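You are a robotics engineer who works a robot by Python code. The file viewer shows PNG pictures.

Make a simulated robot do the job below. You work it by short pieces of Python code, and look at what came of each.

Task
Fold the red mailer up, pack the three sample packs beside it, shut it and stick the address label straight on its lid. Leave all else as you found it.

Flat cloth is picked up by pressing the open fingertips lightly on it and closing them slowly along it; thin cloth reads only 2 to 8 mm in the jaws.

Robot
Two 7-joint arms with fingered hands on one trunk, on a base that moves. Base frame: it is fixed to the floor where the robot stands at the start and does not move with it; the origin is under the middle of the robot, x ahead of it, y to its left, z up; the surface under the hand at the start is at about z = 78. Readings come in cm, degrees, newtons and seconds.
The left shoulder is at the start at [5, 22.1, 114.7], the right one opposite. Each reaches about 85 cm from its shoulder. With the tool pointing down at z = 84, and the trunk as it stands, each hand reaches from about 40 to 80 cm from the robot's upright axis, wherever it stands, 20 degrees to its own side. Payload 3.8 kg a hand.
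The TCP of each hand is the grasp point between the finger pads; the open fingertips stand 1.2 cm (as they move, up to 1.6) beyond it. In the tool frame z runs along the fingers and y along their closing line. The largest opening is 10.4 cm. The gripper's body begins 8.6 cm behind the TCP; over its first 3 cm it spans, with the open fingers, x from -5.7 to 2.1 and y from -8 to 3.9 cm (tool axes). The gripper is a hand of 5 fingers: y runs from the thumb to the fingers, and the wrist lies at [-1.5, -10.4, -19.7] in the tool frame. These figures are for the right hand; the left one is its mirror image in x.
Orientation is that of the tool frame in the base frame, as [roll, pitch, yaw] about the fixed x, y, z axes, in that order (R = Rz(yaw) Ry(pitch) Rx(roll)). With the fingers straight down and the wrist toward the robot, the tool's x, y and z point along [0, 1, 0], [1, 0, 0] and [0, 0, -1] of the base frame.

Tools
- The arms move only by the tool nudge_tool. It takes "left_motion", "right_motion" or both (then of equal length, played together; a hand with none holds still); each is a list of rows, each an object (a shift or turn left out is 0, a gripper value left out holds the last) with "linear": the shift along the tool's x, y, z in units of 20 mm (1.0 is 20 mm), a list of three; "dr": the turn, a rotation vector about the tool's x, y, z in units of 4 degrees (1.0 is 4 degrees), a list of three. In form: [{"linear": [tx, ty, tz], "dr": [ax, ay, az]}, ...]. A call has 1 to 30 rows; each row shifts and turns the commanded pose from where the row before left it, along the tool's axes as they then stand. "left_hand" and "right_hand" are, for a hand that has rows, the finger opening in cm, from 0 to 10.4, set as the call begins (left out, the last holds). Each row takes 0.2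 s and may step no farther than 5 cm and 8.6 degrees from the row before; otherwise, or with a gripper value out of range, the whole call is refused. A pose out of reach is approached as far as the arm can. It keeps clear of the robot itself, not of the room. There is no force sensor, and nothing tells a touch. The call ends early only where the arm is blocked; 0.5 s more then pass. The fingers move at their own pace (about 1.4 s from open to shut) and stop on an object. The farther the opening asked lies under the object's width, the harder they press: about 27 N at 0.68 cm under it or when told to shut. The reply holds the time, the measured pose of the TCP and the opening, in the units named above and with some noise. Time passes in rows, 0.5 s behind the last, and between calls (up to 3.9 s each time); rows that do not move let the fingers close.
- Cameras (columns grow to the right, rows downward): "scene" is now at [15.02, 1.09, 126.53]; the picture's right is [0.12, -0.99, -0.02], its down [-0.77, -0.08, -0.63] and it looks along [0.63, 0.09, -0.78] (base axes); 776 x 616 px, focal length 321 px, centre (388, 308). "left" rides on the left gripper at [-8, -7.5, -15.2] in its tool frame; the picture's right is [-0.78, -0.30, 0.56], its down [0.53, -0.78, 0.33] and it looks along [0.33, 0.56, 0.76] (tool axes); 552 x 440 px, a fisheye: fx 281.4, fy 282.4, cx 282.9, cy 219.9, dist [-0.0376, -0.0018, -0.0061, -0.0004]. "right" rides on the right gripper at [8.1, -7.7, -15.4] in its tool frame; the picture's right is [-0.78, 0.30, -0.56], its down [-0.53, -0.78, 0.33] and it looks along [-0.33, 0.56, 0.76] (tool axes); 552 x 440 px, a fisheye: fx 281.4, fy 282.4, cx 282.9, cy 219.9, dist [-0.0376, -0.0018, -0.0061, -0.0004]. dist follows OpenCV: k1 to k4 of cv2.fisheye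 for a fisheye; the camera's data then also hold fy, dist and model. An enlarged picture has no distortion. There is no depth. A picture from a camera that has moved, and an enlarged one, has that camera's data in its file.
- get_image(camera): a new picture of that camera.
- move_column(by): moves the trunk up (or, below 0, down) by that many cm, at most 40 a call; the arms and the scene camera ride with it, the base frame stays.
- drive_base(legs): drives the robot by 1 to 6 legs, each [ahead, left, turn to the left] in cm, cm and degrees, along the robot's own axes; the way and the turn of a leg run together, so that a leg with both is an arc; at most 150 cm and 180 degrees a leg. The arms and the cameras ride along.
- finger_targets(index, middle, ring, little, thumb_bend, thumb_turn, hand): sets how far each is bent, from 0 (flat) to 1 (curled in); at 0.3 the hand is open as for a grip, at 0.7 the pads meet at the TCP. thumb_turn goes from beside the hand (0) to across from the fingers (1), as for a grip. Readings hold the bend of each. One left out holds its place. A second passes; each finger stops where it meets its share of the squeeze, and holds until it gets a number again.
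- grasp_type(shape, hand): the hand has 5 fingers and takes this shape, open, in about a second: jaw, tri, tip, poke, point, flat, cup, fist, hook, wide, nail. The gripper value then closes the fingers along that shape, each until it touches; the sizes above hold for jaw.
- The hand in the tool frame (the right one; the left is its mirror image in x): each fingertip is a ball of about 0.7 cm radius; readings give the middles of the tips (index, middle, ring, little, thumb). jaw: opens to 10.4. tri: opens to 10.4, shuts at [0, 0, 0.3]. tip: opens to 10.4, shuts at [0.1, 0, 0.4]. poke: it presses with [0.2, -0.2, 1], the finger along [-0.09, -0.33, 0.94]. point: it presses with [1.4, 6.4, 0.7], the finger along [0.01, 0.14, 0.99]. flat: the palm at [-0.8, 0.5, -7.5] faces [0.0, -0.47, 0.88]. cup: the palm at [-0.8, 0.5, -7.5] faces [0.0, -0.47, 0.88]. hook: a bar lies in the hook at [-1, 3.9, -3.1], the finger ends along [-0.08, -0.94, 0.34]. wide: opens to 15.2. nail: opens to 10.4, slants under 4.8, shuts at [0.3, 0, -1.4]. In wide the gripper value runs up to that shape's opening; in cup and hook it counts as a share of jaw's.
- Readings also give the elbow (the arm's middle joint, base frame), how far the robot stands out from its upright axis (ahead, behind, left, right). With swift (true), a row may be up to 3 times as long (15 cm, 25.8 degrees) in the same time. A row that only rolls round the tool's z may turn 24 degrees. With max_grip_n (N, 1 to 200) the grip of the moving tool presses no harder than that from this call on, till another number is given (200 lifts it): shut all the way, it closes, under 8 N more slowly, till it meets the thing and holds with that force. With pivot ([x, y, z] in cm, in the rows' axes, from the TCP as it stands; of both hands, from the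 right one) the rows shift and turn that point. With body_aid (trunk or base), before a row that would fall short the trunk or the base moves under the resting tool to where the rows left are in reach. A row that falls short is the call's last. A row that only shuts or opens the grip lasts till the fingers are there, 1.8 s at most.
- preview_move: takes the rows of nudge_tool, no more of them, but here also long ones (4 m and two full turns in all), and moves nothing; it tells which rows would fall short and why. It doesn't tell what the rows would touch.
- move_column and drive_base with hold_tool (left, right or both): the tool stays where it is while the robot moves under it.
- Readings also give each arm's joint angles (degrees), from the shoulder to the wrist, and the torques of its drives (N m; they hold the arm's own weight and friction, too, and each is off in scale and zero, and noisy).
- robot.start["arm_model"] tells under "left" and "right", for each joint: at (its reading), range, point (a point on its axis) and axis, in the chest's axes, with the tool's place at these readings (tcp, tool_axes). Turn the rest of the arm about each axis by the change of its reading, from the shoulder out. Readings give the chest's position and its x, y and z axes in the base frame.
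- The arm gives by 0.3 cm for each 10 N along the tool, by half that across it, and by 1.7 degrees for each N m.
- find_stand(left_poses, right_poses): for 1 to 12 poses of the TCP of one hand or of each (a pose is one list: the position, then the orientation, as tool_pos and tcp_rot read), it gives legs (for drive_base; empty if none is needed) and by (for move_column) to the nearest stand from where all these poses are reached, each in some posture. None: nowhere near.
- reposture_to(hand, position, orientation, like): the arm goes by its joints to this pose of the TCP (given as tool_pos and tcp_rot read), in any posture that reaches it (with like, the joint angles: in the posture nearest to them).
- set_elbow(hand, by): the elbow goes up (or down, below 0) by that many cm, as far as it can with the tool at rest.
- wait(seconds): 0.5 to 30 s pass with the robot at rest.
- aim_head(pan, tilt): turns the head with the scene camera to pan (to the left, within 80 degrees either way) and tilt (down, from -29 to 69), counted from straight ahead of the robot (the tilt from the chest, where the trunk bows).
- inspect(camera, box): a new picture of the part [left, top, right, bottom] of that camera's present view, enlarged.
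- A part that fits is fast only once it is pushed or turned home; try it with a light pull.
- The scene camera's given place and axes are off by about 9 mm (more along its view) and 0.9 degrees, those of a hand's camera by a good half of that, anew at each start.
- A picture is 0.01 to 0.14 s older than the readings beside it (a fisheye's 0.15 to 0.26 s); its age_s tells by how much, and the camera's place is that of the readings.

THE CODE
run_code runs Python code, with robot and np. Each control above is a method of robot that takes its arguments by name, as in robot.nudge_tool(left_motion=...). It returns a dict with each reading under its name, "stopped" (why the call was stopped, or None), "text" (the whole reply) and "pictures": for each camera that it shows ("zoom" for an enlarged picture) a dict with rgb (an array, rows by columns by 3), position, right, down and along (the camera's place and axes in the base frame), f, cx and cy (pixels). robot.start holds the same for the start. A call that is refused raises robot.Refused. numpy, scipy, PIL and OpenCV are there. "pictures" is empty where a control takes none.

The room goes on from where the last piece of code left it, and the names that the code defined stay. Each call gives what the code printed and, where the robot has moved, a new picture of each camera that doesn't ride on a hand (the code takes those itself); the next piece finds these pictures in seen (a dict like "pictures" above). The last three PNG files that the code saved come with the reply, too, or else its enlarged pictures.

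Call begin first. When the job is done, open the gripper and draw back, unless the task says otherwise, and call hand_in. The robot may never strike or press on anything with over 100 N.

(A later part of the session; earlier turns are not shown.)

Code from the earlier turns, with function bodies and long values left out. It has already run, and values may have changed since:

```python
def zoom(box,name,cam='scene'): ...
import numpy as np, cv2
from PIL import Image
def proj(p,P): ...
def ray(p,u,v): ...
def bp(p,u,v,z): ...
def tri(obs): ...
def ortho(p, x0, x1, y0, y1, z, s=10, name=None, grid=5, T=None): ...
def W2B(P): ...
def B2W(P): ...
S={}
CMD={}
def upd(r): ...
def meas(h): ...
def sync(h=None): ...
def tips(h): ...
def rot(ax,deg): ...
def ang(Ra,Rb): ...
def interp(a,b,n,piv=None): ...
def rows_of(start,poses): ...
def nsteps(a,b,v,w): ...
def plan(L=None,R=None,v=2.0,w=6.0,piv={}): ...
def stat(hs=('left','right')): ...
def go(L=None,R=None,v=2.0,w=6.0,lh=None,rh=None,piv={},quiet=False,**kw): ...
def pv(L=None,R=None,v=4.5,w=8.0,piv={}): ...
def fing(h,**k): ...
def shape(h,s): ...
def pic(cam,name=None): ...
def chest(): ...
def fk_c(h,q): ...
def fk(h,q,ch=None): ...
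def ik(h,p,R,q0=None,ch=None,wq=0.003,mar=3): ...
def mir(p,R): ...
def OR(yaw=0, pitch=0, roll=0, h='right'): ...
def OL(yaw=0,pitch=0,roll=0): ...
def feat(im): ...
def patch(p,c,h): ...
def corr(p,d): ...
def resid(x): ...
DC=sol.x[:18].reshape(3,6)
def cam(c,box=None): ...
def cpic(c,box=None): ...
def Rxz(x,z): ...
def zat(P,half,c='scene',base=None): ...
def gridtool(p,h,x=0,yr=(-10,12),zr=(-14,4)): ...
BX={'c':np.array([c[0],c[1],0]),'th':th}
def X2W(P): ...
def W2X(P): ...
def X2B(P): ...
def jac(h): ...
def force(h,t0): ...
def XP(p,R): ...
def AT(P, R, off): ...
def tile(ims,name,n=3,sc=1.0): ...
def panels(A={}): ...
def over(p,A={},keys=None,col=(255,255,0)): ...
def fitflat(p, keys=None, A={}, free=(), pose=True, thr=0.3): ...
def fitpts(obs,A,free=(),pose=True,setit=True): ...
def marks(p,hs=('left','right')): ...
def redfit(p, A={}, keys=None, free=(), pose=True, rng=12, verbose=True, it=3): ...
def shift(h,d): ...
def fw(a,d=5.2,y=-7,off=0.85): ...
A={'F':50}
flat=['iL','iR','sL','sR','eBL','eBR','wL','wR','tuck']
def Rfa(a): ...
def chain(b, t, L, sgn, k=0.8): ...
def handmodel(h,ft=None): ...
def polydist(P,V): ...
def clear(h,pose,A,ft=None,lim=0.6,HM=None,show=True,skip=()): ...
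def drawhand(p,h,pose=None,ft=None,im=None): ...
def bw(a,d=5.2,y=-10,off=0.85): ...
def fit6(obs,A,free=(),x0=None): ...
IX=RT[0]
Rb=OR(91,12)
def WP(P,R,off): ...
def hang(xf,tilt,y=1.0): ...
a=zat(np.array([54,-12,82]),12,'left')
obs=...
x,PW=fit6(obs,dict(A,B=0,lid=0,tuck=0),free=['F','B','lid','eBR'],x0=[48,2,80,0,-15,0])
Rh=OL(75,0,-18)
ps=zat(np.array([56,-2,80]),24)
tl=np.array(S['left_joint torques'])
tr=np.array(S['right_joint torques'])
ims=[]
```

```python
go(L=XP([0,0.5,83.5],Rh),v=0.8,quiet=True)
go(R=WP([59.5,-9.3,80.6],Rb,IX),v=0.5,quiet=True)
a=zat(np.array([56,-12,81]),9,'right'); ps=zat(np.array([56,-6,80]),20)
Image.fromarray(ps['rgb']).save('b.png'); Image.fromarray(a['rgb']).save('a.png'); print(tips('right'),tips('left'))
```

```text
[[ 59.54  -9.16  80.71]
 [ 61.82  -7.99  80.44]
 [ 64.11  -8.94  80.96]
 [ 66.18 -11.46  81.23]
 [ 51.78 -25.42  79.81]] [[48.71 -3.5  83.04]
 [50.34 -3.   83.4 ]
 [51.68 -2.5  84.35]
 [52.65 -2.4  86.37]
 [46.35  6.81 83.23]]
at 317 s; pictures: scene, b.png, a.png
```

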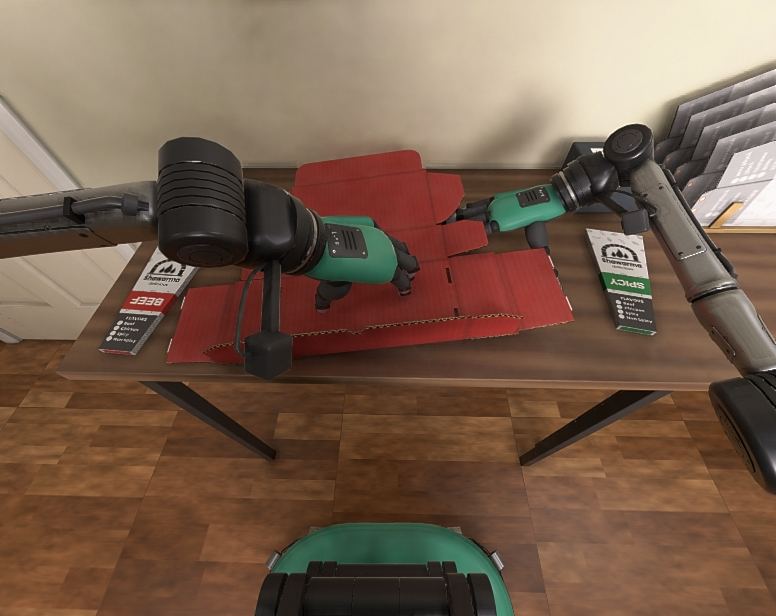

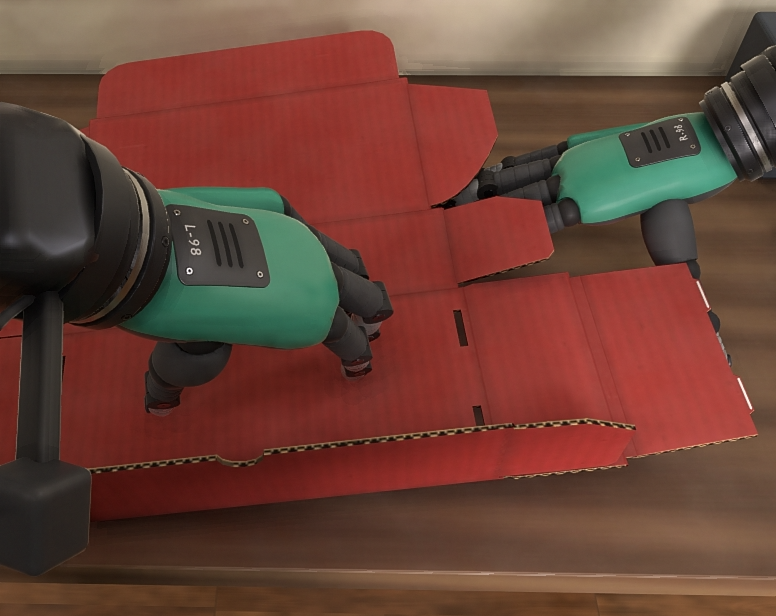

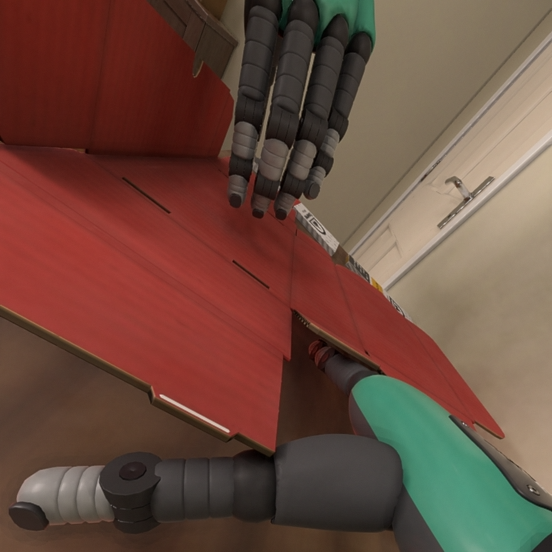

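```python
pf=corr(seen['scene'],DC[2])
obs=[(a,None,[3.45,-12.3,78],250,274),(a,None,[-3.45,-12.3,78],146,195),(a,'iR',2,276,450),(a,'sR',2,291,358),
     (ps,None,[3.45,-12.3,78],460,328),(ps,'iR',1,758,434),(ps,'iR',2,686,263),(ps,'wR',5,486,91),(ps,'eFR',3,635,427),(ps,'tuck',0,398,77),(ps,'tuck',7,97,119),(ps,'B',1,444,209),(pf,'iL',1,166,363),(pf,'eFL',3,203,353)]
x,PW=fit6(obs,dict(A,B=0,lid=0,tuck=0,sR=0,iR=0),free=['F','B','lid','iR'],x0=[48,2,80,0,-15,0])
for k in ['base','B','eBR','lid','wR','iR','iL']: print(k,PW[k].round(1).tolist())
```

```text
[48.57  2.09 80.6  -5.73 -4.3   3.98 83.92  1.3   3.37  3.68] res [ 0.07  0.01 -0.11  0.07 -0.17  0.06 -0.14 -0.04 -0.02 -0.21  0.03 -0.02  0.01 -0.14 -0.04  0.07  0.11  0.06  0.03  0.06 -0.05 -0.1  -0.14 -0.03  0.32  0.14
 -0.42 -0.16 -0.03  0.01  0.03  0.04]
base [[43.0, -11.3, 81.4], [41.4, 14.6, 78.8], [54.2, 15.5, 79.8], [55.8, -10.4, 82.4]]
B [[55.8, -10.0, 82.3], [62.1, -9.6, 83.0], [60.5, 15.6, 80.4], [54.2, 15.1, 79.8]]
eBR [[56.1, -10.0, 82.4], [56.5, -15.6, 82.9], [56.9, -15.9, 83.0], [60.7, -15.7, 83.4], [61.9, -13.1, 83.3], [61.9, -9.6, 82.9]]
lid [[62.0, -8.7, 82.9], [74.4, -7.8, 84.8], [72.9, 15.7, 82.5], [60.6, 14.7, 80.5]]
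wR [[62.3, -8.7, 82.9], [62.6, -9.9, 83.1], [63.5, -11.1, 83.3], [65.3, -12.5, 83.8], [67.9, -13.7, 84.3], [72.2, -13.3, 85.0], [73.7, -7.8, 84.7]]
iR [[43.6, -18.1, 82.1], [44.3, -24.2, 83.2], [56.0, -23.4, 84.1], [56.0, -17.2, 83.1]]
iL [[41.2, 21.4, 78.2], [41.1, 27.7, 77.6], [52.8, 28.5, 78.4], [53.5, 22.3, 79.1]]
at 317 s; pictures: none, as the robot has not moved
```

```python
BX['c']=np.array([48.6,2.2,0]); BX['th']=4.0
Rh=OL(80,0,-5)
go(L=shift('left',[0,0,5]),v=2,quiet=True)
go(L=XP([1,19.5,88],Rh),lh=6.5,v=2.5,quiet=True); clear('left',XP([1,19.5,79.4],Rh),A)
go(L=XP([1,19.5,81],Rh),v=1.5,quiet=True); tl=np.array(S['left_joint torques'])
go(L=XP([1,19.5,78.4],Rh),v=0.6); print(force('left',tl))
Rb=OR(93,14)
go(R=[WP([59.7,-9.3,79.9],Rb,IX),WP([59.7,-6.6,79.9],Rb,IX)],v=0.4,w=1)
a=zat(np.array([56,-10,81]),9,'right'); ps=zat(np.array([56,-4,80]),20)
Image.fromarray(ps['rgb']).save('b.png'); Image.fromarray(a['rgb']).save('a.png'); print(tips('right'))
```

```text
{'sL': ('index3', 0.1), 'iL': ('thumb3', 0.2), 'table': ('index3', 0.3)}
left p [48.34 21.88 79.55] err [0.1  0.15 1.15] angerr 1.1 gap 6.41 q [92.5, 80.4, -88.1, 119.0, 106.6, -50.2, -48.3]
[ 2.37 -1.13 14.15]
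right p [ 61.29 -15.99  75.25] err [ 0.01 -0.8   0.04] angerr 0.9 gap 16.39 q [59.3, 26.4, -25.1, 64.3, 87.9, -92.4, -78.5]
[[ 59.48  -7.48  80.03]
 [ 61.82  -6.01  80.02]
 [ 64.06  -6.93  80.03]
 [ 66.21  -9.34  80.69]
 [ 52.24 -23.86  79.32]]
at 326 s; pictures: scene, b.png, a.png
```

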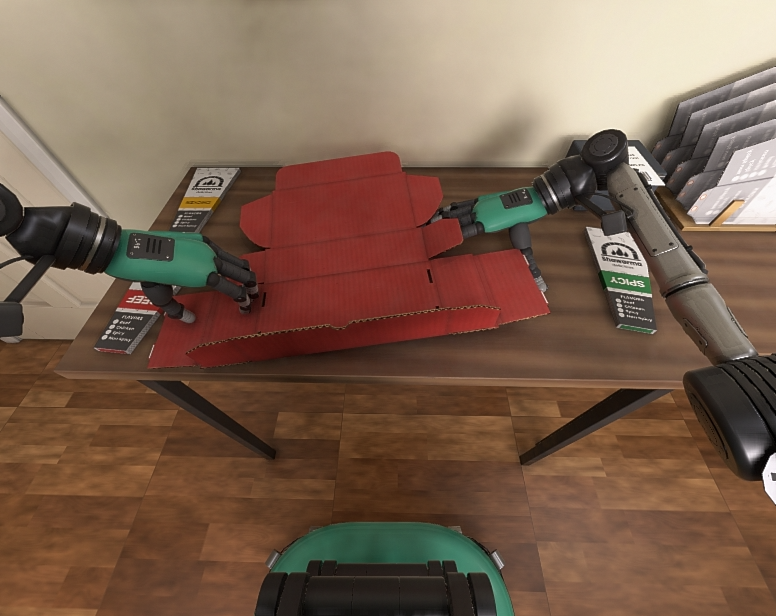

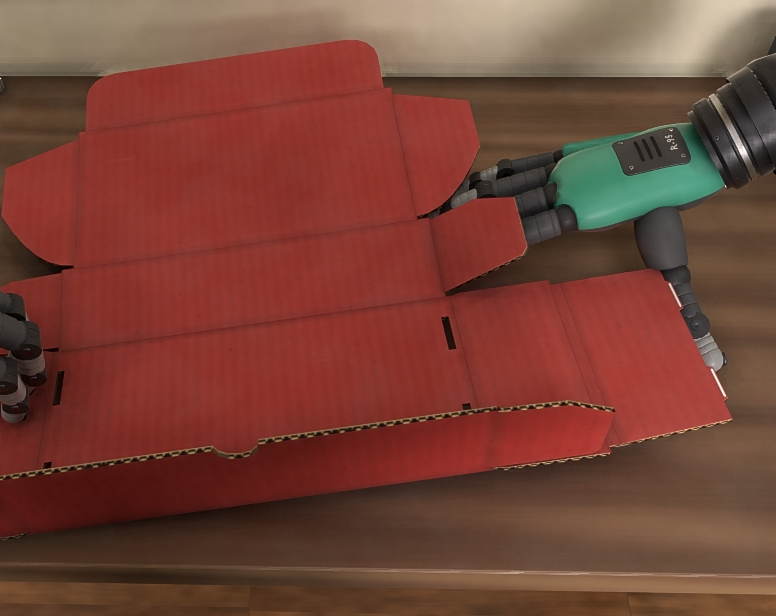

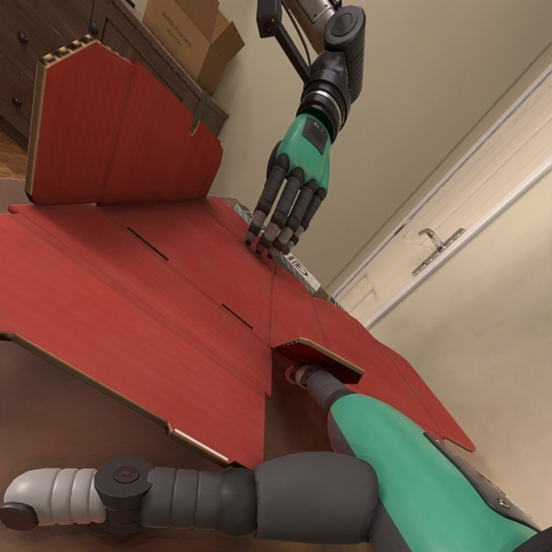

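```python
tr=np.array(S['right_joint torques'])
go(R=WP([59.7,-8.0,79.9],Rb,IX),v=0.4); print(force('right',tr))
a=zat(np.array([55,-18,81]),7,'right'); ps=zat(np.array([56,-16,80]),9); b=zat(np.array([55,-10,81]),14,'left')
tile([a,ps,b],'a.png',3); print(tips('right'))
```

```text
right p [ 61.25 -16.75  75.29] err [-0.03 -0.16  0.08] angerr 0.9 gap 16.64 q [59.1, 27.5, -25.2, 65.2, 87.3, -92.5, -77.7]
[-3.43 15.61  1.51]
[[ 59.84  -7.86  79.97]
 [ 61.77  -6.66  79.99]
 [ 63.97  -7.77  79.79]
 [ 66.38  -9.96  80.55]
 [ 52.8  -24.5   78.62]]
at 328 s; pictures: scene, a.png
```

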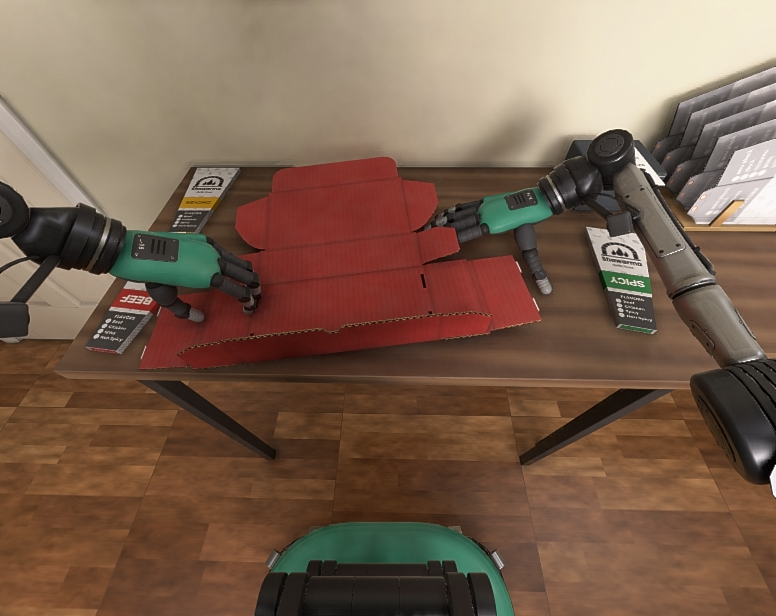

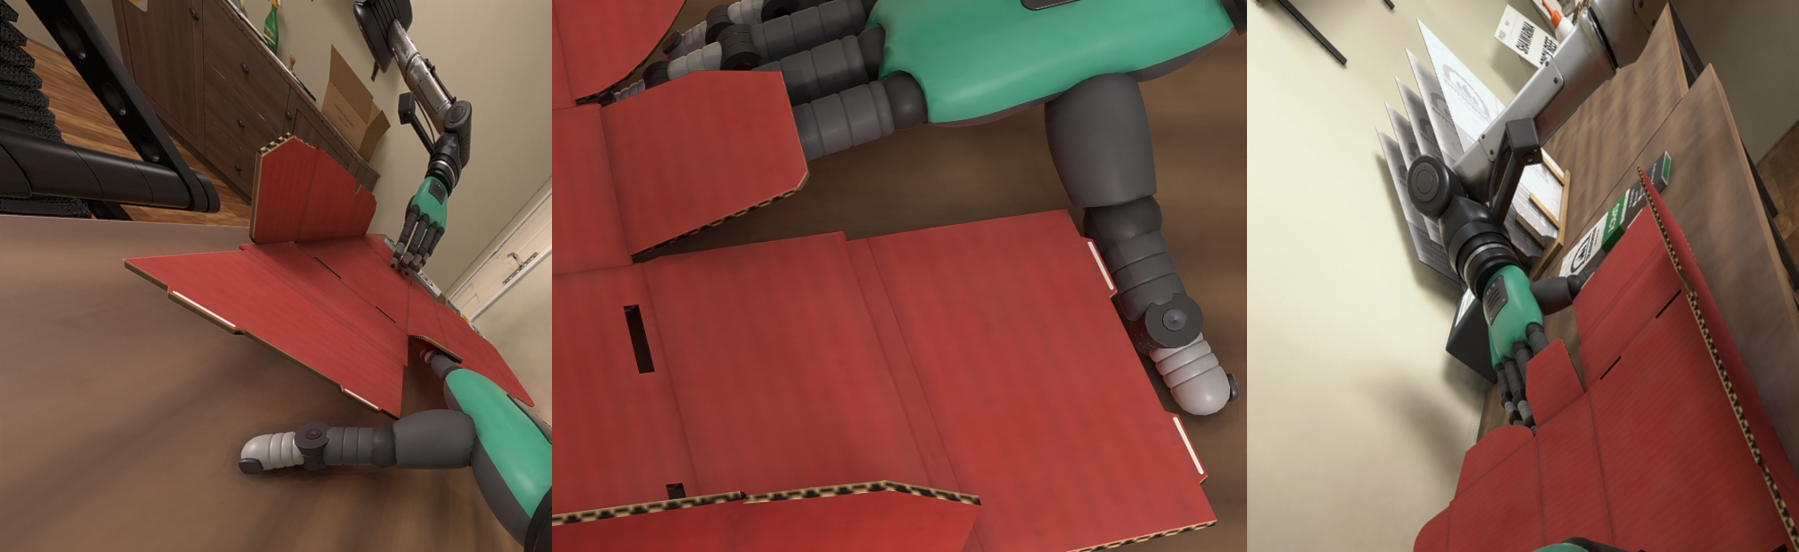

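```python
Rb=OR(90,10)
go(R=[WP([59.5,-11,80.8],Rb,IX),WP([58.5,-16,81.8],Rb,IX),WP([56,-19,90],Rb,IX)],v=0.8,w=2)
go(L=shift('left',[0,0,9]),v=1.5,quiet=True)
go(L=([46,24,96],OL(40,5)),v=2,quiet=True)
upd(robot.drive_base(legs=[[-6,0,0]])); print(B2W([*S['robot x, y, heading'][:2],0])); upd(robot.wait(seconds=0.5)); sync(); print(chest()[0])
p=zat(np.array([52,8,78]),27); BX['c']=np.array([49,5.5,0]); BX['th']=6.5
redfit(p,A,keys=flat,rng=25,it=4); Image.fromarray(over(p,A)).save('b.png')
ortho(cpic('scene'),35,88,10,48,78.5,s=14,name='a.png',T=W2B)
```

```text
right p [ 57.15 -28.08  85.91] err [ 0.02 -0.12 -0.01] angerr 0.2 gap 16.65 q [59.1, 43.1, -16.5, 77.4, 95.7, -103.8, -69.6]
[-3.73 -0.14  0.  ]
[  0.71  -0.03 106.53]
n 189 med 0.77 c [48.95  5.11  0.  ] th 6.4 {}
at 339 s; pictures: scene, b.png, a.png
```

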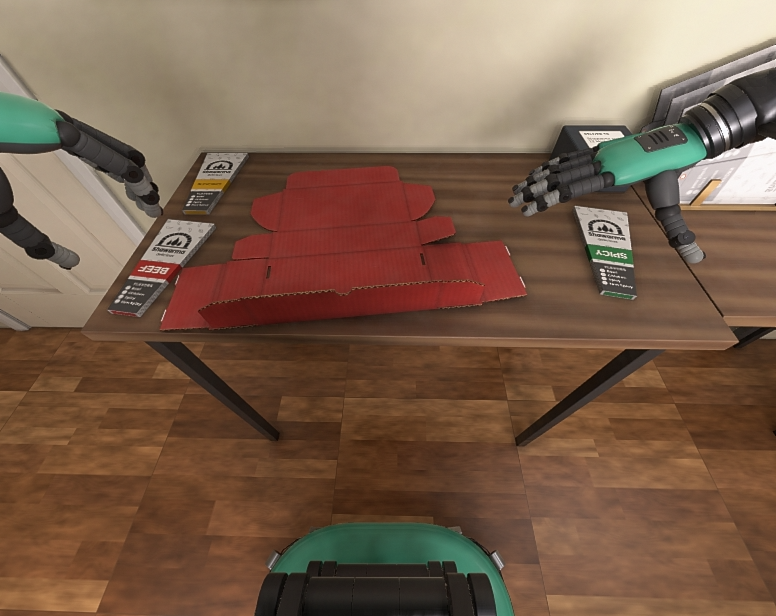

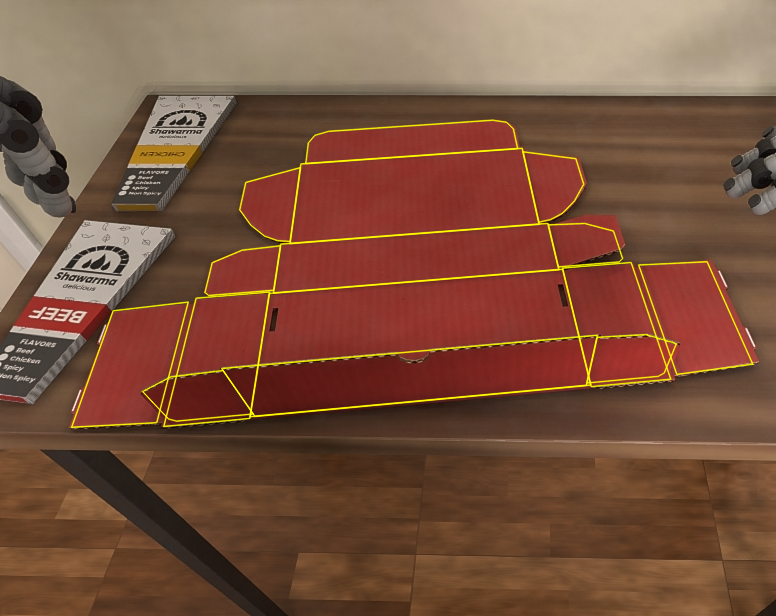

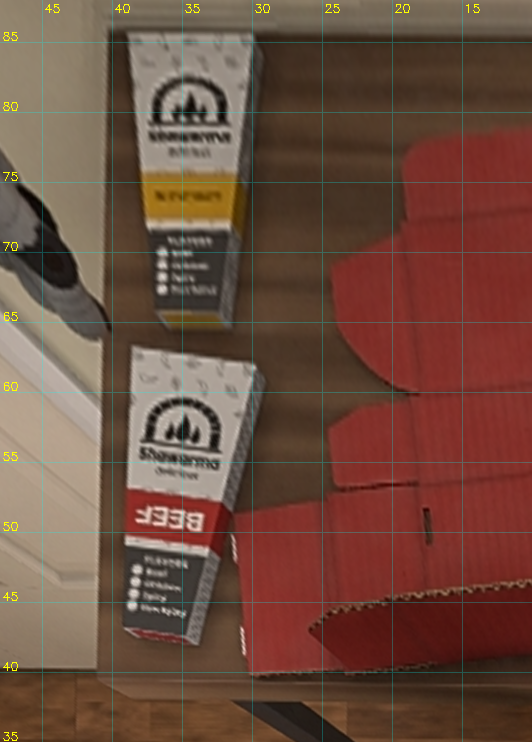

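```python
Rg=OL(0,3,10)
def tip_pose(lean,pit,xf=41.5,y=0.5,h=4.4,dz=0):
    l=np.radians(lean+3); return (np.array([xf-h*np.sin(l),y,78+h*np.cos(l)+dz]),rot('z',-3)@OL(0,pit,10))
pv(L=[XP([-6.7,0,89],Rg),XP([-6.7,0,82.5],Rg),tip_pose(0,3),tip_pose(20,18),tip_pose(42,33)])
go(L=XP([-6.7,0,89],Rg),v=2.5,w=7,lh=3)
go(L=XP([-6.7,0,82.5],Rg),v=1.5)
go(L=CMD['left'],lh=0,max_grip_n=18,quiet=True); upd(robot.wait(seconds=1)); print(S['left_fingertips'])
go(L=[shift('left',[0,0,2.5]),(np.array([41.3,0.5,85]),rot('z',-8)@OL(0,3,10)),(np.array([41.3,0.5,82.5]),rot('z',-4)@OL(0,3,10))],v=0.7,w=1.5)
p=zat(np.array([52,0,78]),27); BX['c']=np.array([48,0.5,0]); BX['th']=0
redfit(p,A,keys=flat,rng=25,it=4); Image.fromarray(over(p,A)).save('b.png')
```

```text
every row is in reach
left fingertips at the last pose, as now bent (base frame): [[44.3, 27.6, 83.1], [44.8, 29.1, 82.8], [45.2, 30.7, 82.9], [45.5, 32.5, 83.8], [37.9, 29.7, 78.8]]
left p [42.03  4.35 89.01] err [-0.26 -0.01  0.01] angerr 0.3 gap 3.01 q [100.0, 44.2, -80.9, 135.1, 50.7, -92.0, 97.8]
left p [42.18  4.33 82.59] err [-0.1  -0.02  0.09] angerr 0.2 gap 3.01 q [93.1, 44.9, -88.3, 134.1, 38.9, -86.9, 100.1]
[[-0.78, 0.29, 0.41], [0.96, 0.29, 0.33], [2.82, 0.18, -0.01], [4.29, 0.15, -1.09], [-0.14, -1.07, 0.33]]
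left p [41.24  0.53 82.51] err [-0.06  0.03  0.01] angerr 0.1 gap 0.0 q [92.8, 41.0, -88.0, 132.8, 39.6, -82.1, 93.4]
n 144 med 2.19 c [48.   -0.33  0.  ] th -0.7 {}
at 350 s; pictures: scene, b.png
```

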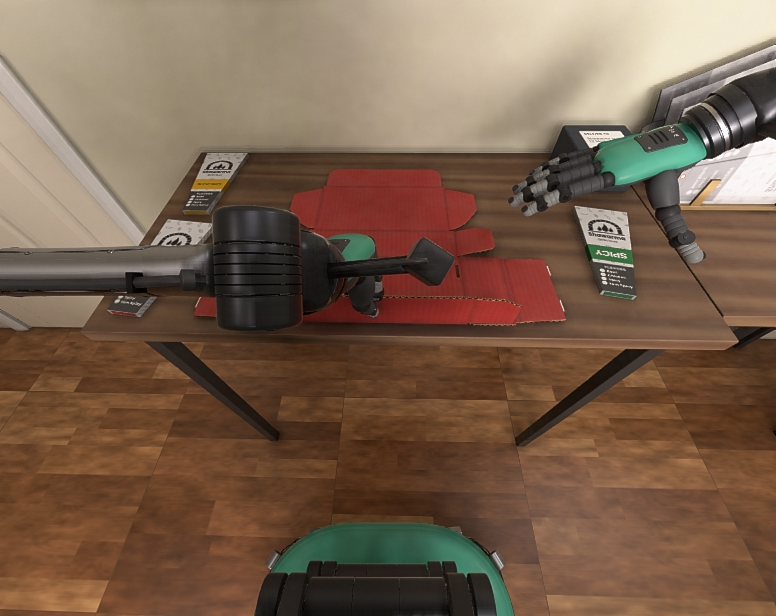

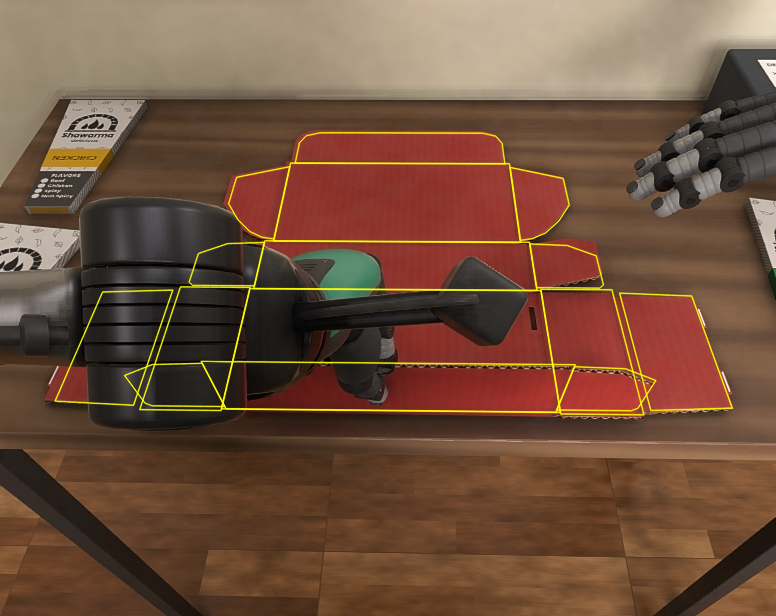

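```python
def tip_pose(lean,pit,xf=41.35,y=0.5,h=4.5,dz=-0.2):
    l=np.radians(lean); return (np.array([xf-h*np.sin(l),y,78+h*np.cos(l)+dz]),rot('z',-4)@OL(0,pit,10))
go(L=[tip_pose(l,3+l*0.72) for l in [0,7,14,21,28,35,42]],v=0.5,w=3)
a=zat(np.array([56,-8,85]),16,'right'); ps=zat(np.array([56,-4,84]),24)
Image.fromarray(ps['rgb']).save('b.png'); Image.fromarray(a['rgb']).save('a.png')
```

```text
left p [38.3   0.45 81.58] err [-0.04 -0.05  0.44] angerr 0.3 gap 0.0 q [86.6, 34.6, -109.5, 142.0, -11.8, -101.2, 110.6]
at 353 s; pictures: scene, b.png, a.png
```

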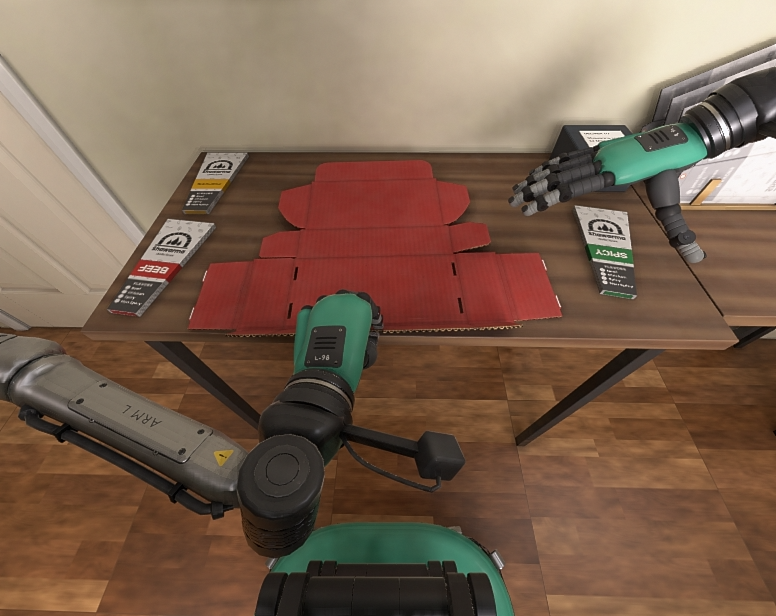

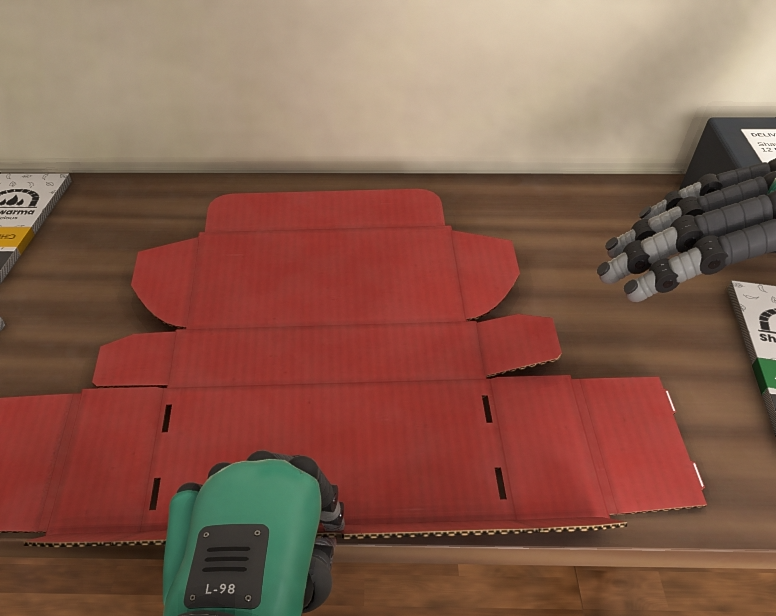

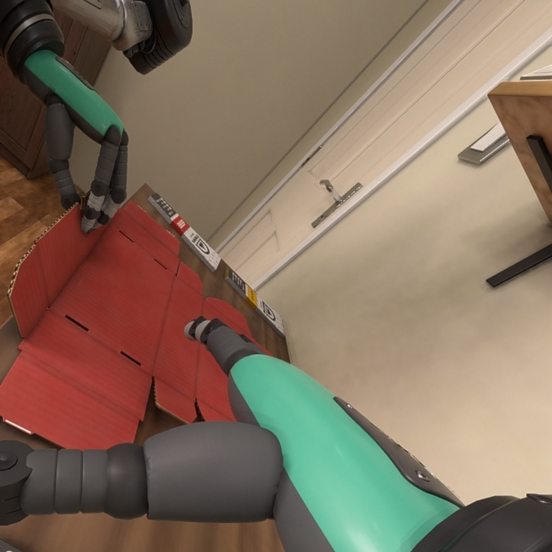

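```python
go(L=[tip_pose(l,3+l*0.72,dz=0) for l in [35,28,21,14,7,0]],v=0.7,w=4,quiet=True)
fing('right',thumb_turn=0.45); upd(robot.wait(seconds=1.5)); RT=np.array(S['right_fingertips']); IX=RT[0]; print(RT)
Rb=OR(91,12); nm,Q,rr=handmodel('right')
for tilt in [32,36,40]:
  for xf in [48,51]:
    PWn,pin=hang(xf,tilt,0.5); ps_=WP([62,-7.5,81.6],Rb,IX); Qw=ps_[0]+Q@Rb.T
    print(tilt,xf,pin.round(1),PWn['tuck'][:,0].max().round(1),{k:(str(nm[np.argmin(polydist(Qw,V)-rr)]),round(float((polydist(Qw,V)-rr).min()),1)) for k,V in PWn.items() if (polydist(Qw,V)-rr).min()<1.5})
for P in [[59,-19,88],[59,-19,82.6],[61,-13,82.2],[62,-7.5,81.6]]:
    ps_=WP(P,Rb,IX); print(P,clear('right',ps_,{},show=False,skip=list(panels()),lim=2),(ps_[0]+RT[4]@Rb.T).round(1))
```

```text
[[ 1.05  9.67 -2.55]
 [-1.02 10.59 -2.  ]
 [-3.13  9.63 -2.39]
 [-5.3   7.64 -3.67]
 [ 7.64 -7.19 -3.69]]
32 48 [50.3  0.5 99.9] 80.8 {'B': ('middle1', 0.3), 'eBR': ('palm', -0.9), 'lid': ('little2', -0.6), 'wR': ('ring1', -0.9), 'iR': ('camera', -0.2)}
32 51 [53.3  0.5 99.9] 83.8 {'B': ('little1', 0.5), 'eBR': ('palm', -0.8), 'lid': ('little2', 0.5), 'wR': ('little1', -0.3), 'sR': ('palm', 1.2), 'iR': ('flange', -0.6)}
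36 48 [ 50.5   0.5 102. ] 79.5 {'B': ('middle1', 1.4), 'eBR': ('palm', 0.4), 'lid': ('little2', -0.4), 'wR': ('ring1', -0.9), 'iR': ('camera', 0.2)}
36 51 [ 53.5   0.5 102. ] 82.5 {'eBR': ('palm', 0.4), 'lid': ('little1', 0.9), 'wR': ('little1', -0.1), 'iR': ('flange', 0.2)}
40 48 [ 50.8   0.5 103.9] 78.0 {'eBR': ('palm', 1.4), 'lid': ('little2', -0.4), 'wR': ('palm', -0.9), 'iR': ('camera', 0.9)}
40 51 [ 53.8   0.5 103.9] 81.0 {'eBR': ('palm', 1.4), 'lid': ('little1', 1.0), 'wR': ('little1', 0.0), 'iR': ('flange', 1.0)}
[59, -19, 88] {} [ 52.7 -35.8  85.6]
[59, -19, 82.6] {'table': ('thumb3', 1.5), 'spicy': ('thumb3', 0.2)} [ 52.7 -35.8  80.2]
[61, -13, 82.2] {'table': ('thumb3', 1.1)} [ 54.7 -29.8  79.8]
[62, -7.5, 81.6] {'table': ('thumb3', 0.5)} [ 55.7 -24.3  79.2]
at 359 s; pictures: scene
```

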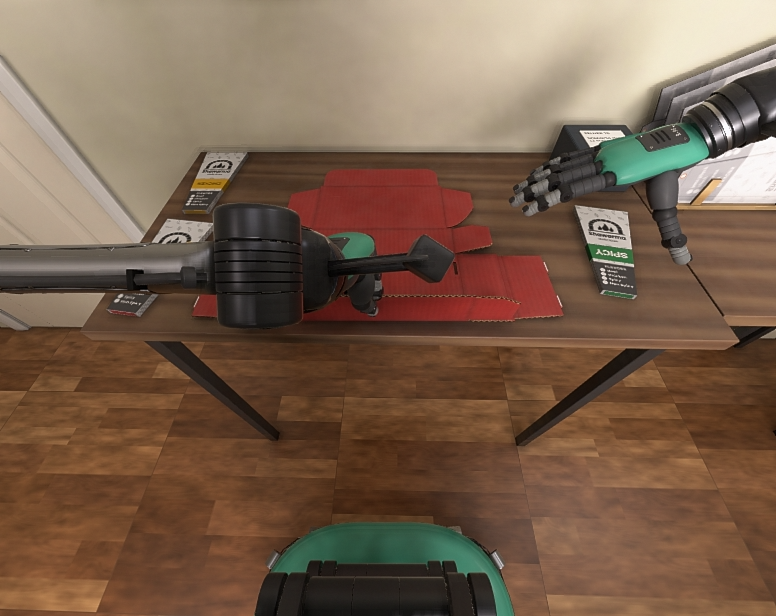

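```python
go(R=WP([55,-20,91],OR(78,12),IX),v=2,quiet=True)
r=upd(robot.drive_base(legs=[[6,0,0]],hold_tool='left')); print(r['stopped'],B2W([*S['robot x, y, heading'][:2],0])); upd(robot.wait(seconds=0.5)); stat(); sync()
fing('right',thumb_turn=0.2); upd(robot.wait(seconds=1.5)); RT=np.array(S['right_fingertips']); IX=RT[0]; print(RT)
Rb=OR(78,12); nm,Q,rr=handmodel('right')
PWn,pin=hang(45.3,32,0.5); print(pin)
for P in [[64,-21,88],[64.5,-21,80.2],[66.5,-13.3,79.3]]:
    ps_=WP(P,Rb,IX); Qw=ps_[0]+Q@Rb.T; print(P,clear('right',ps_,{},show=False,skip=list(panels()),lim=2),(ps_[0]+RT[4]@Rb.T).round(1),{k:(str(nm[np.argmin(polydist(Qw,V)-rr)]),round(float((polydist(Qw,V)-rr).min()),1)) for k,V in PWn.items() if (polydist(Qw,V)-rr).min()<1.5})
pv(R=[WP([64,-21,88],Rb,IX),WP([64.5,-21,80.2],Rb,IX),WP([66.5,-13.3,79.3],Rb,IX)])
path=[(np.array([42.5,0.5,88]),rot('z',-4)@OL(0,-6,10)),(np.array([45,0.5,94]),rot('z',-4)@OL(0,-15,10)),(np.array([47.6,0.5,100]),rot('z',-4)@OL(0,-24,10))]
pv(L=path)
```

```text
None [ 2.44 -0.41  0.  ]
left p [41.26  0.53 82.67] err [-0.09  0.03  0.17] angerr 0.3 gap 0.0 q [92.1, 40.6, -90.0, 142.6, 37.0, -89.4, 100.8]
right p [ 59.89 -28.99  86.44] err [ 5.72 -0.04 -0.06] angerr 0.2 gap 16.57 q [58.3, 43.4, -14.0, 76.9, 93.3, -96.7, -63.1]
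[[ 1.05  9.67 -2.55]
 [-1.02 10.59 -2.  ]
 [-3.13  9.63 -2.39]
 [-5.43  7.59 -3.67]
 [ 9.76 -5.88 -6.37]]
[47.58  0.5  99.9 ]
[64, -21, 88] {} [ 52.2 -34.8  88.5] {}
[64.5, -21, 80.2] {'table': ('middle3', 1.2), 'label': ('palm', -0.4), 'spicy': ('thumb3', 0.7)} [ 52.7 -34.8  80.7] {}
[66.5, -13.3, 79.3] {'table': ('middle3', 0.3), 'label': ('flange', 1.2)} [ 54.7 -27.1  79.8] {'wR': ('ring2', -0.3)}
every row is in reach
right fingertips at the last pose, as now bent (base frame): [[63.7, 7.5, 79.3], [66.1, 7.5, 79.1], [67.6, 5.5, 79.3], [68.3, 2.4, 80.1], [48.3, -2.1, 79.9]]
every row is in reach
left fingertips at the last pose, as now bent (base frame): [[49.6, 25.6, 99.6], [50.4, 27.2, 99.4], [51.0, 28.7, 99.4], [52.3, 30.0, 100.2], [48.9, 26.7, 100.1]]
at 365 s; pictures: scene
```

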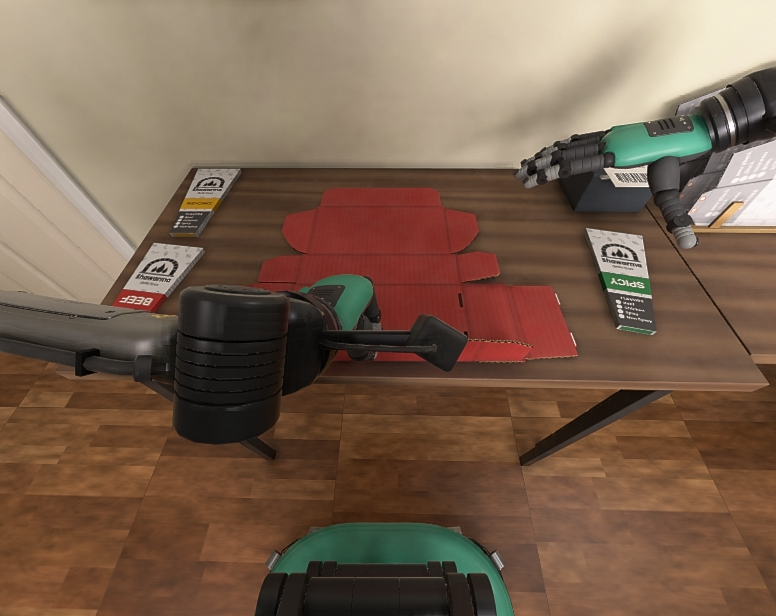

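```python
fing('right',thumb_turn=0.35); upd(robot.wait(seconds=1.5)); RT=np.array(S['right_fingertips']); IX=RT[0]; print(RT[4])
Rb=OR(75,6); nm,Q,rr=handmodel('right')
PWn,pin=hang(46.3,33,1.0); print(pin)
for P in [[61,-20,88],[61.5,-20,80.2],[64,-16,79.5],[66,-12.8,79.3]]:
    ps_=WP(P,Rb,IX); Qw=ps_[0]+Q@Rb.T; print(P,clear('right',ps_,{},show=False,skip=list(panels()),lim=2),(ps_[0]+RT[4]@Rb.T).round(1),{k:(str(nm[np.argmin(polydist(Qw,V)-rr)]),round(float((polydist(Qw,V)-rr).min()),1)) for k,V in PWn.items() if (polydist(Qw,V)-rr).min()<1.5})
path=[(np.array([42.7,0.7,88]),rot('z',-4)@OL(0,-6,10)),(np.array([45.5,0.9,94]),rot('z',-4)@OL(0,-15,10)),(np.array([48.8,1.0,100.6]),rot('z',-4)@OL(0,-25,10))]
go(L=path,v=1,w=2.5)
a=zat(np.array([60,-10,84]),14,'left'); ps=zat(np.array([50,0,92]),26)
Image.fromarray(ps['rgb']).save('b.png'); Image.fromarray(a['rgb']).save('a.png')
```

```text
[ 8.65 -6.75 -4.57]
[ 48.64   1.   100.43]
[61, -20, 88] {} [ 49.4 -34.   88.3] {}
[61.5, -20, 80.2] {'table': ('middle3', 1.1), 'spicy': ('thumb3', 0.5)} [ 49.9 -34.   80.5] {}
[64, -16, 79.5] {'table': ('middle3', 0.4)} [ 52.4 -30.   79.8] {}
[66, -12.8, 79.3] {'table': ('middle3', 0.2)} [ 54.4 -26.8  79.6] {'wR': ('ring1', 0.0)}
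left p [ 48.74   1.11 100.58] err [-0.06  0.11 -0.02] angerr 0.3 gap 0.0 q [108.2, 30.1, -66.7, 101.5, 90.8, -100.2, 68.3]
at 372 s; pictures: scene, b.png, a.png
```

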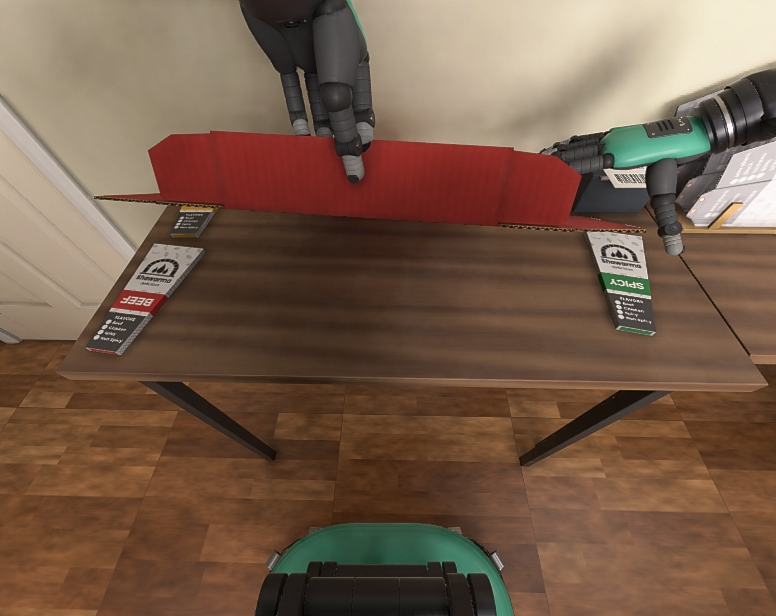

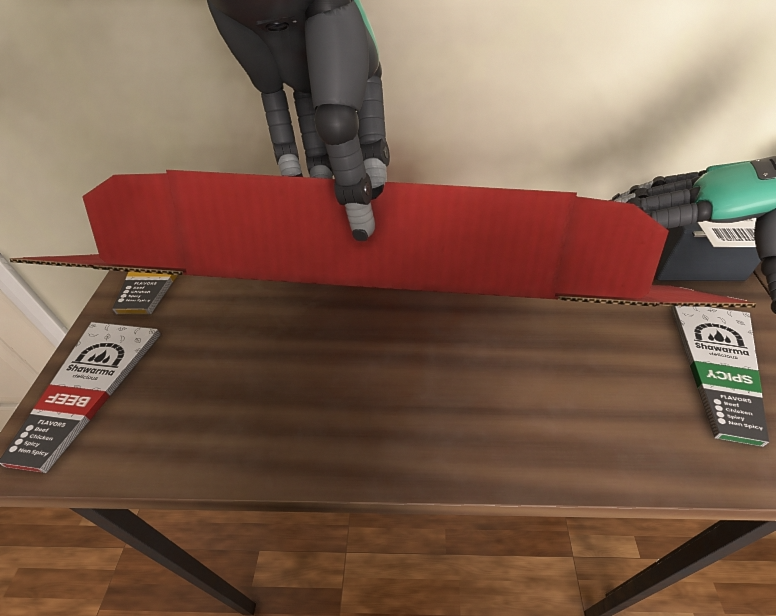

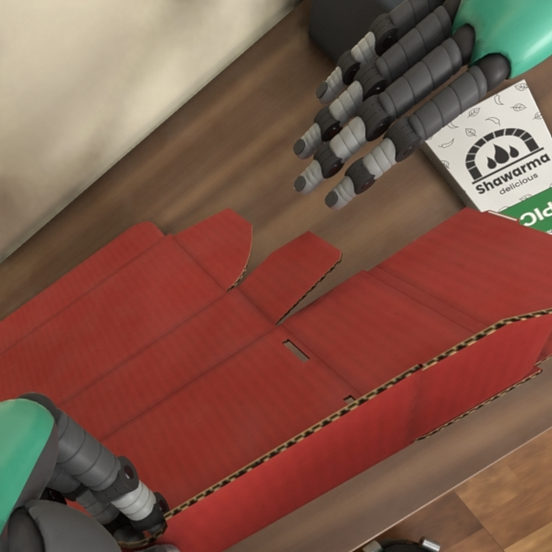

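```python
pf=corr(seen['scene'],DC[2])
obs=[(a,None,[3.45,-12.3,78],296,350),(a,'sR',2,359,270),(a,'iR',2,465,208),(a,'wR',5,229,208),(a,'wR',4,251,224),(a,'tuck',0,166,235),(a,'eBR',0,277,323),
     (ps,'iL',1,10,259),(ps,'iR',1,755,306),(ps,'eFL',3,83,196),(ps,'eFR',3,668,228),(ps,'F',1,576,193),(ps,'F',2,167,170)]
x,PW=fit6(obs,dict(A,B=2,lid=3,tuck=2,eBR=15),free=['F','B','lid'],x0=[52,1,93,0,32,0])
for k in ['base','B','eBR','lid','wR','iR']: print(k,PW[k].round(1).tolist())
for P in [[61,-21,88],[61.5,-21,84],[61.5,-20,80.2],[64,-16,79.5],[66,-12.8,79.3]]:
    ps_=WP(P,Rb,IX); Qw=ps_[0]+Q@Rb.T; print(P,{k:(str(nm[np.argmin(polydist(Qw,V)-rr)]),round(float((polydist(Qw,V)-rr).min()),1)) for k,V in PW.items() if (polydist(Qw,V)-rr).min()<1.5})
```

```text
[52.21  0.77 93.5   1.08 33.07 -4.2  81.57  5.31 -1.09] res [-0.13 -0.08  0.2  -0.11  0.05  0.17 -0.05 -0.05  0.03  0.04 -0.11  0.09 -0.26 -0.01  0.06  0.17  0.05  0.18  0.07 -0.02  0.04  0.04  0.03 -0.21 -0.04 -0.13
 -0.05  0.03 -0.04]
base [[45.7, -11.8, 96.8], [47.9, 14.1, 97.2], [58.7, 13.3, 90.2], [56.5, -12.6, 89.8]]
B [[56.5, -12.2, 89.8], [62.2, -12.6, 86.8], [64.3, 12.6, 87.2], [58.7, 13.0, 90.2]]
eBR [[56.9, -12.2, 89.6], [57.1, -17.7, 90.8], [57.4, -18.1, 90.7], [60.8, -18.4, 88.9], [61.9, -16.0, 87.8], [62.0, -12.6, 86.9]]
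lid [[62.2, -11.8, 86.8], [73.2, -12.6, 80.8], [75.1, 10.9, 81.2], [64.2, 11.7, 87.2]]
wR [[62.5, -11.8, 86.7], [62.6, -13.0, 86.6], [63.2, -14.4, 86.1], [64.6, -16.0, 85.3], [66.7, -17.5, 84.1], [70.5, -17.8, 81.9], [72.6, -12.6, 81.1]]
iR [[45.4, -18.7, 96.6], [45.1, -24.9, 96.3], [55.0, -25.6, 89.9], [55.7, -19.4, 89.8]]
[61, -21, 88] {}
[61.5, -21, 84] {}
[61.5, -20, 80.2] {}
[64, -16, 79.5] {'wR': ('middle1', 1.3)}
[66, -12.8, 79.3] {'wR': ('ring1', -0.8), 'iR': ('camera', 1.3)}
at 372 s; pictures: none, as the robot has not moved
```

```python
go(L=shift('left',[1.8,0,0.3]),v=0.6,quiet=True)
go(R=[WP([60,-22,89],Rb,IX),WP([61,-21,84],Rb,IX),WP([61.5,-20,80.3],Rb,IX)],v=1.5,w=4,quiet=True)
go(R=[WP([63.5,-16,79.5],Rb,IX),WP([65.2,-12.8,79.3],Rb,IX)],v=0.7)
a=zat(np.array([64,-12,82]),12,'left'); b=zat(np.array([65,-13,81]),9,'right')
tile([a,b],'a.png'); print(tips('right'))
```

```text
right p [ 63.71 -21.95  75.88] err [-0.08  0.15  0.13] angerr 0.3 gap 16.55 q [57.3, 32.7, -23.3, 70.1, 80.1, -85.1, -64.5]
[[ 65.09 -12.66  79.46]
 [ 67.34 -12.24  79.01]
 [ 69.23 -13.61  79.27]
 [ 70.72 -16.37  80.36]
 [ 53.51 -26.71  79.71]]
at 378 s; pictures: scene, a.png
```

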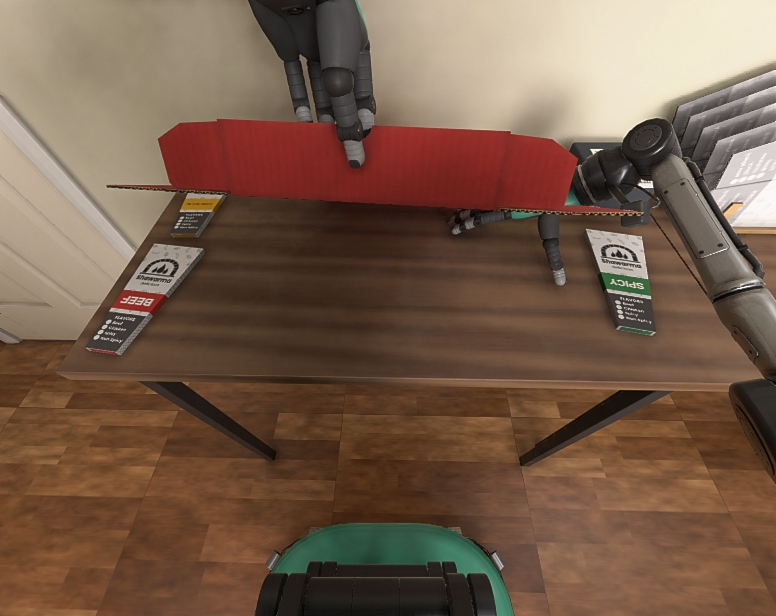

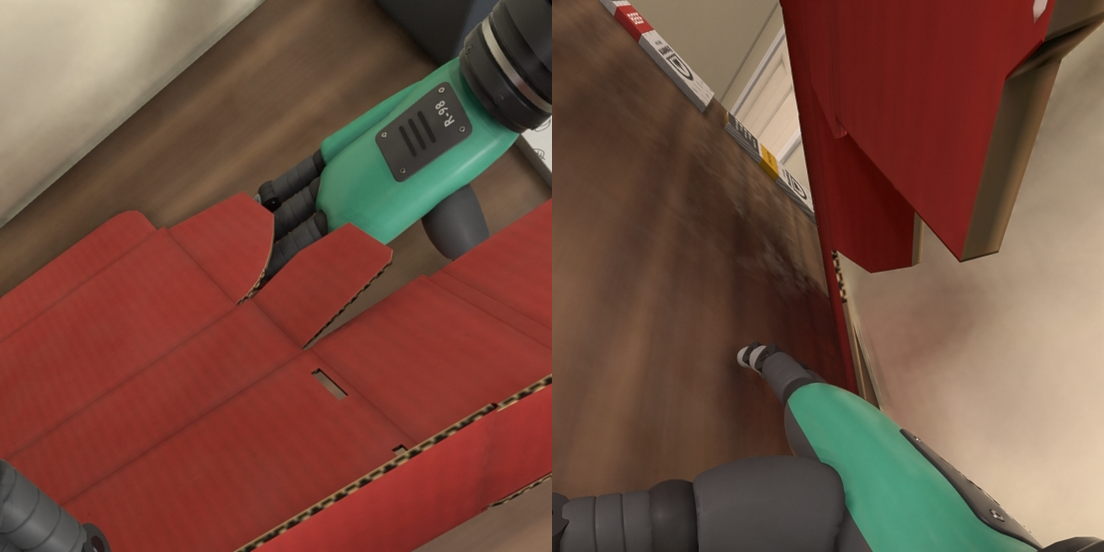

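```python
path=[(np.array([46.5,1,96]),rot('z',-4)@OL(0,-17,10)),(np.array([43,0.9,89]),rot('z',-4)@OL(0,-8,10)),(np.array([41.7,0.8,82.7]),rot('z',-4)@OL(0,0,10))]
ims=[]
for q in path:
    go(L=q,v=0.7,w=2,quiet=True); ims.append(zat(np.array([58,-14,82]),16))
ims.append(zat(np.array([62,-13,81]),10,'right'))
tile(ims,'a.png',2,0.9); stat()
```

```text
left p [41.8   0.86 82.51] err [ 0.1   0.06 -0.19] angerr 0.3 gap 0.0 q [91.1, 42.1, -87.5, 140.9, 41.2, -87.2, 96.9]
right p [ 63.72 -22.11  75.74] err [-0.08 -0.   -0.01] angerr 0.2 gap 16.56 q [57.3, 32.7, -23.3, 70.1, 80.1, -85.1, -64.6]
at 386 s; pictures: scene, a.png
```

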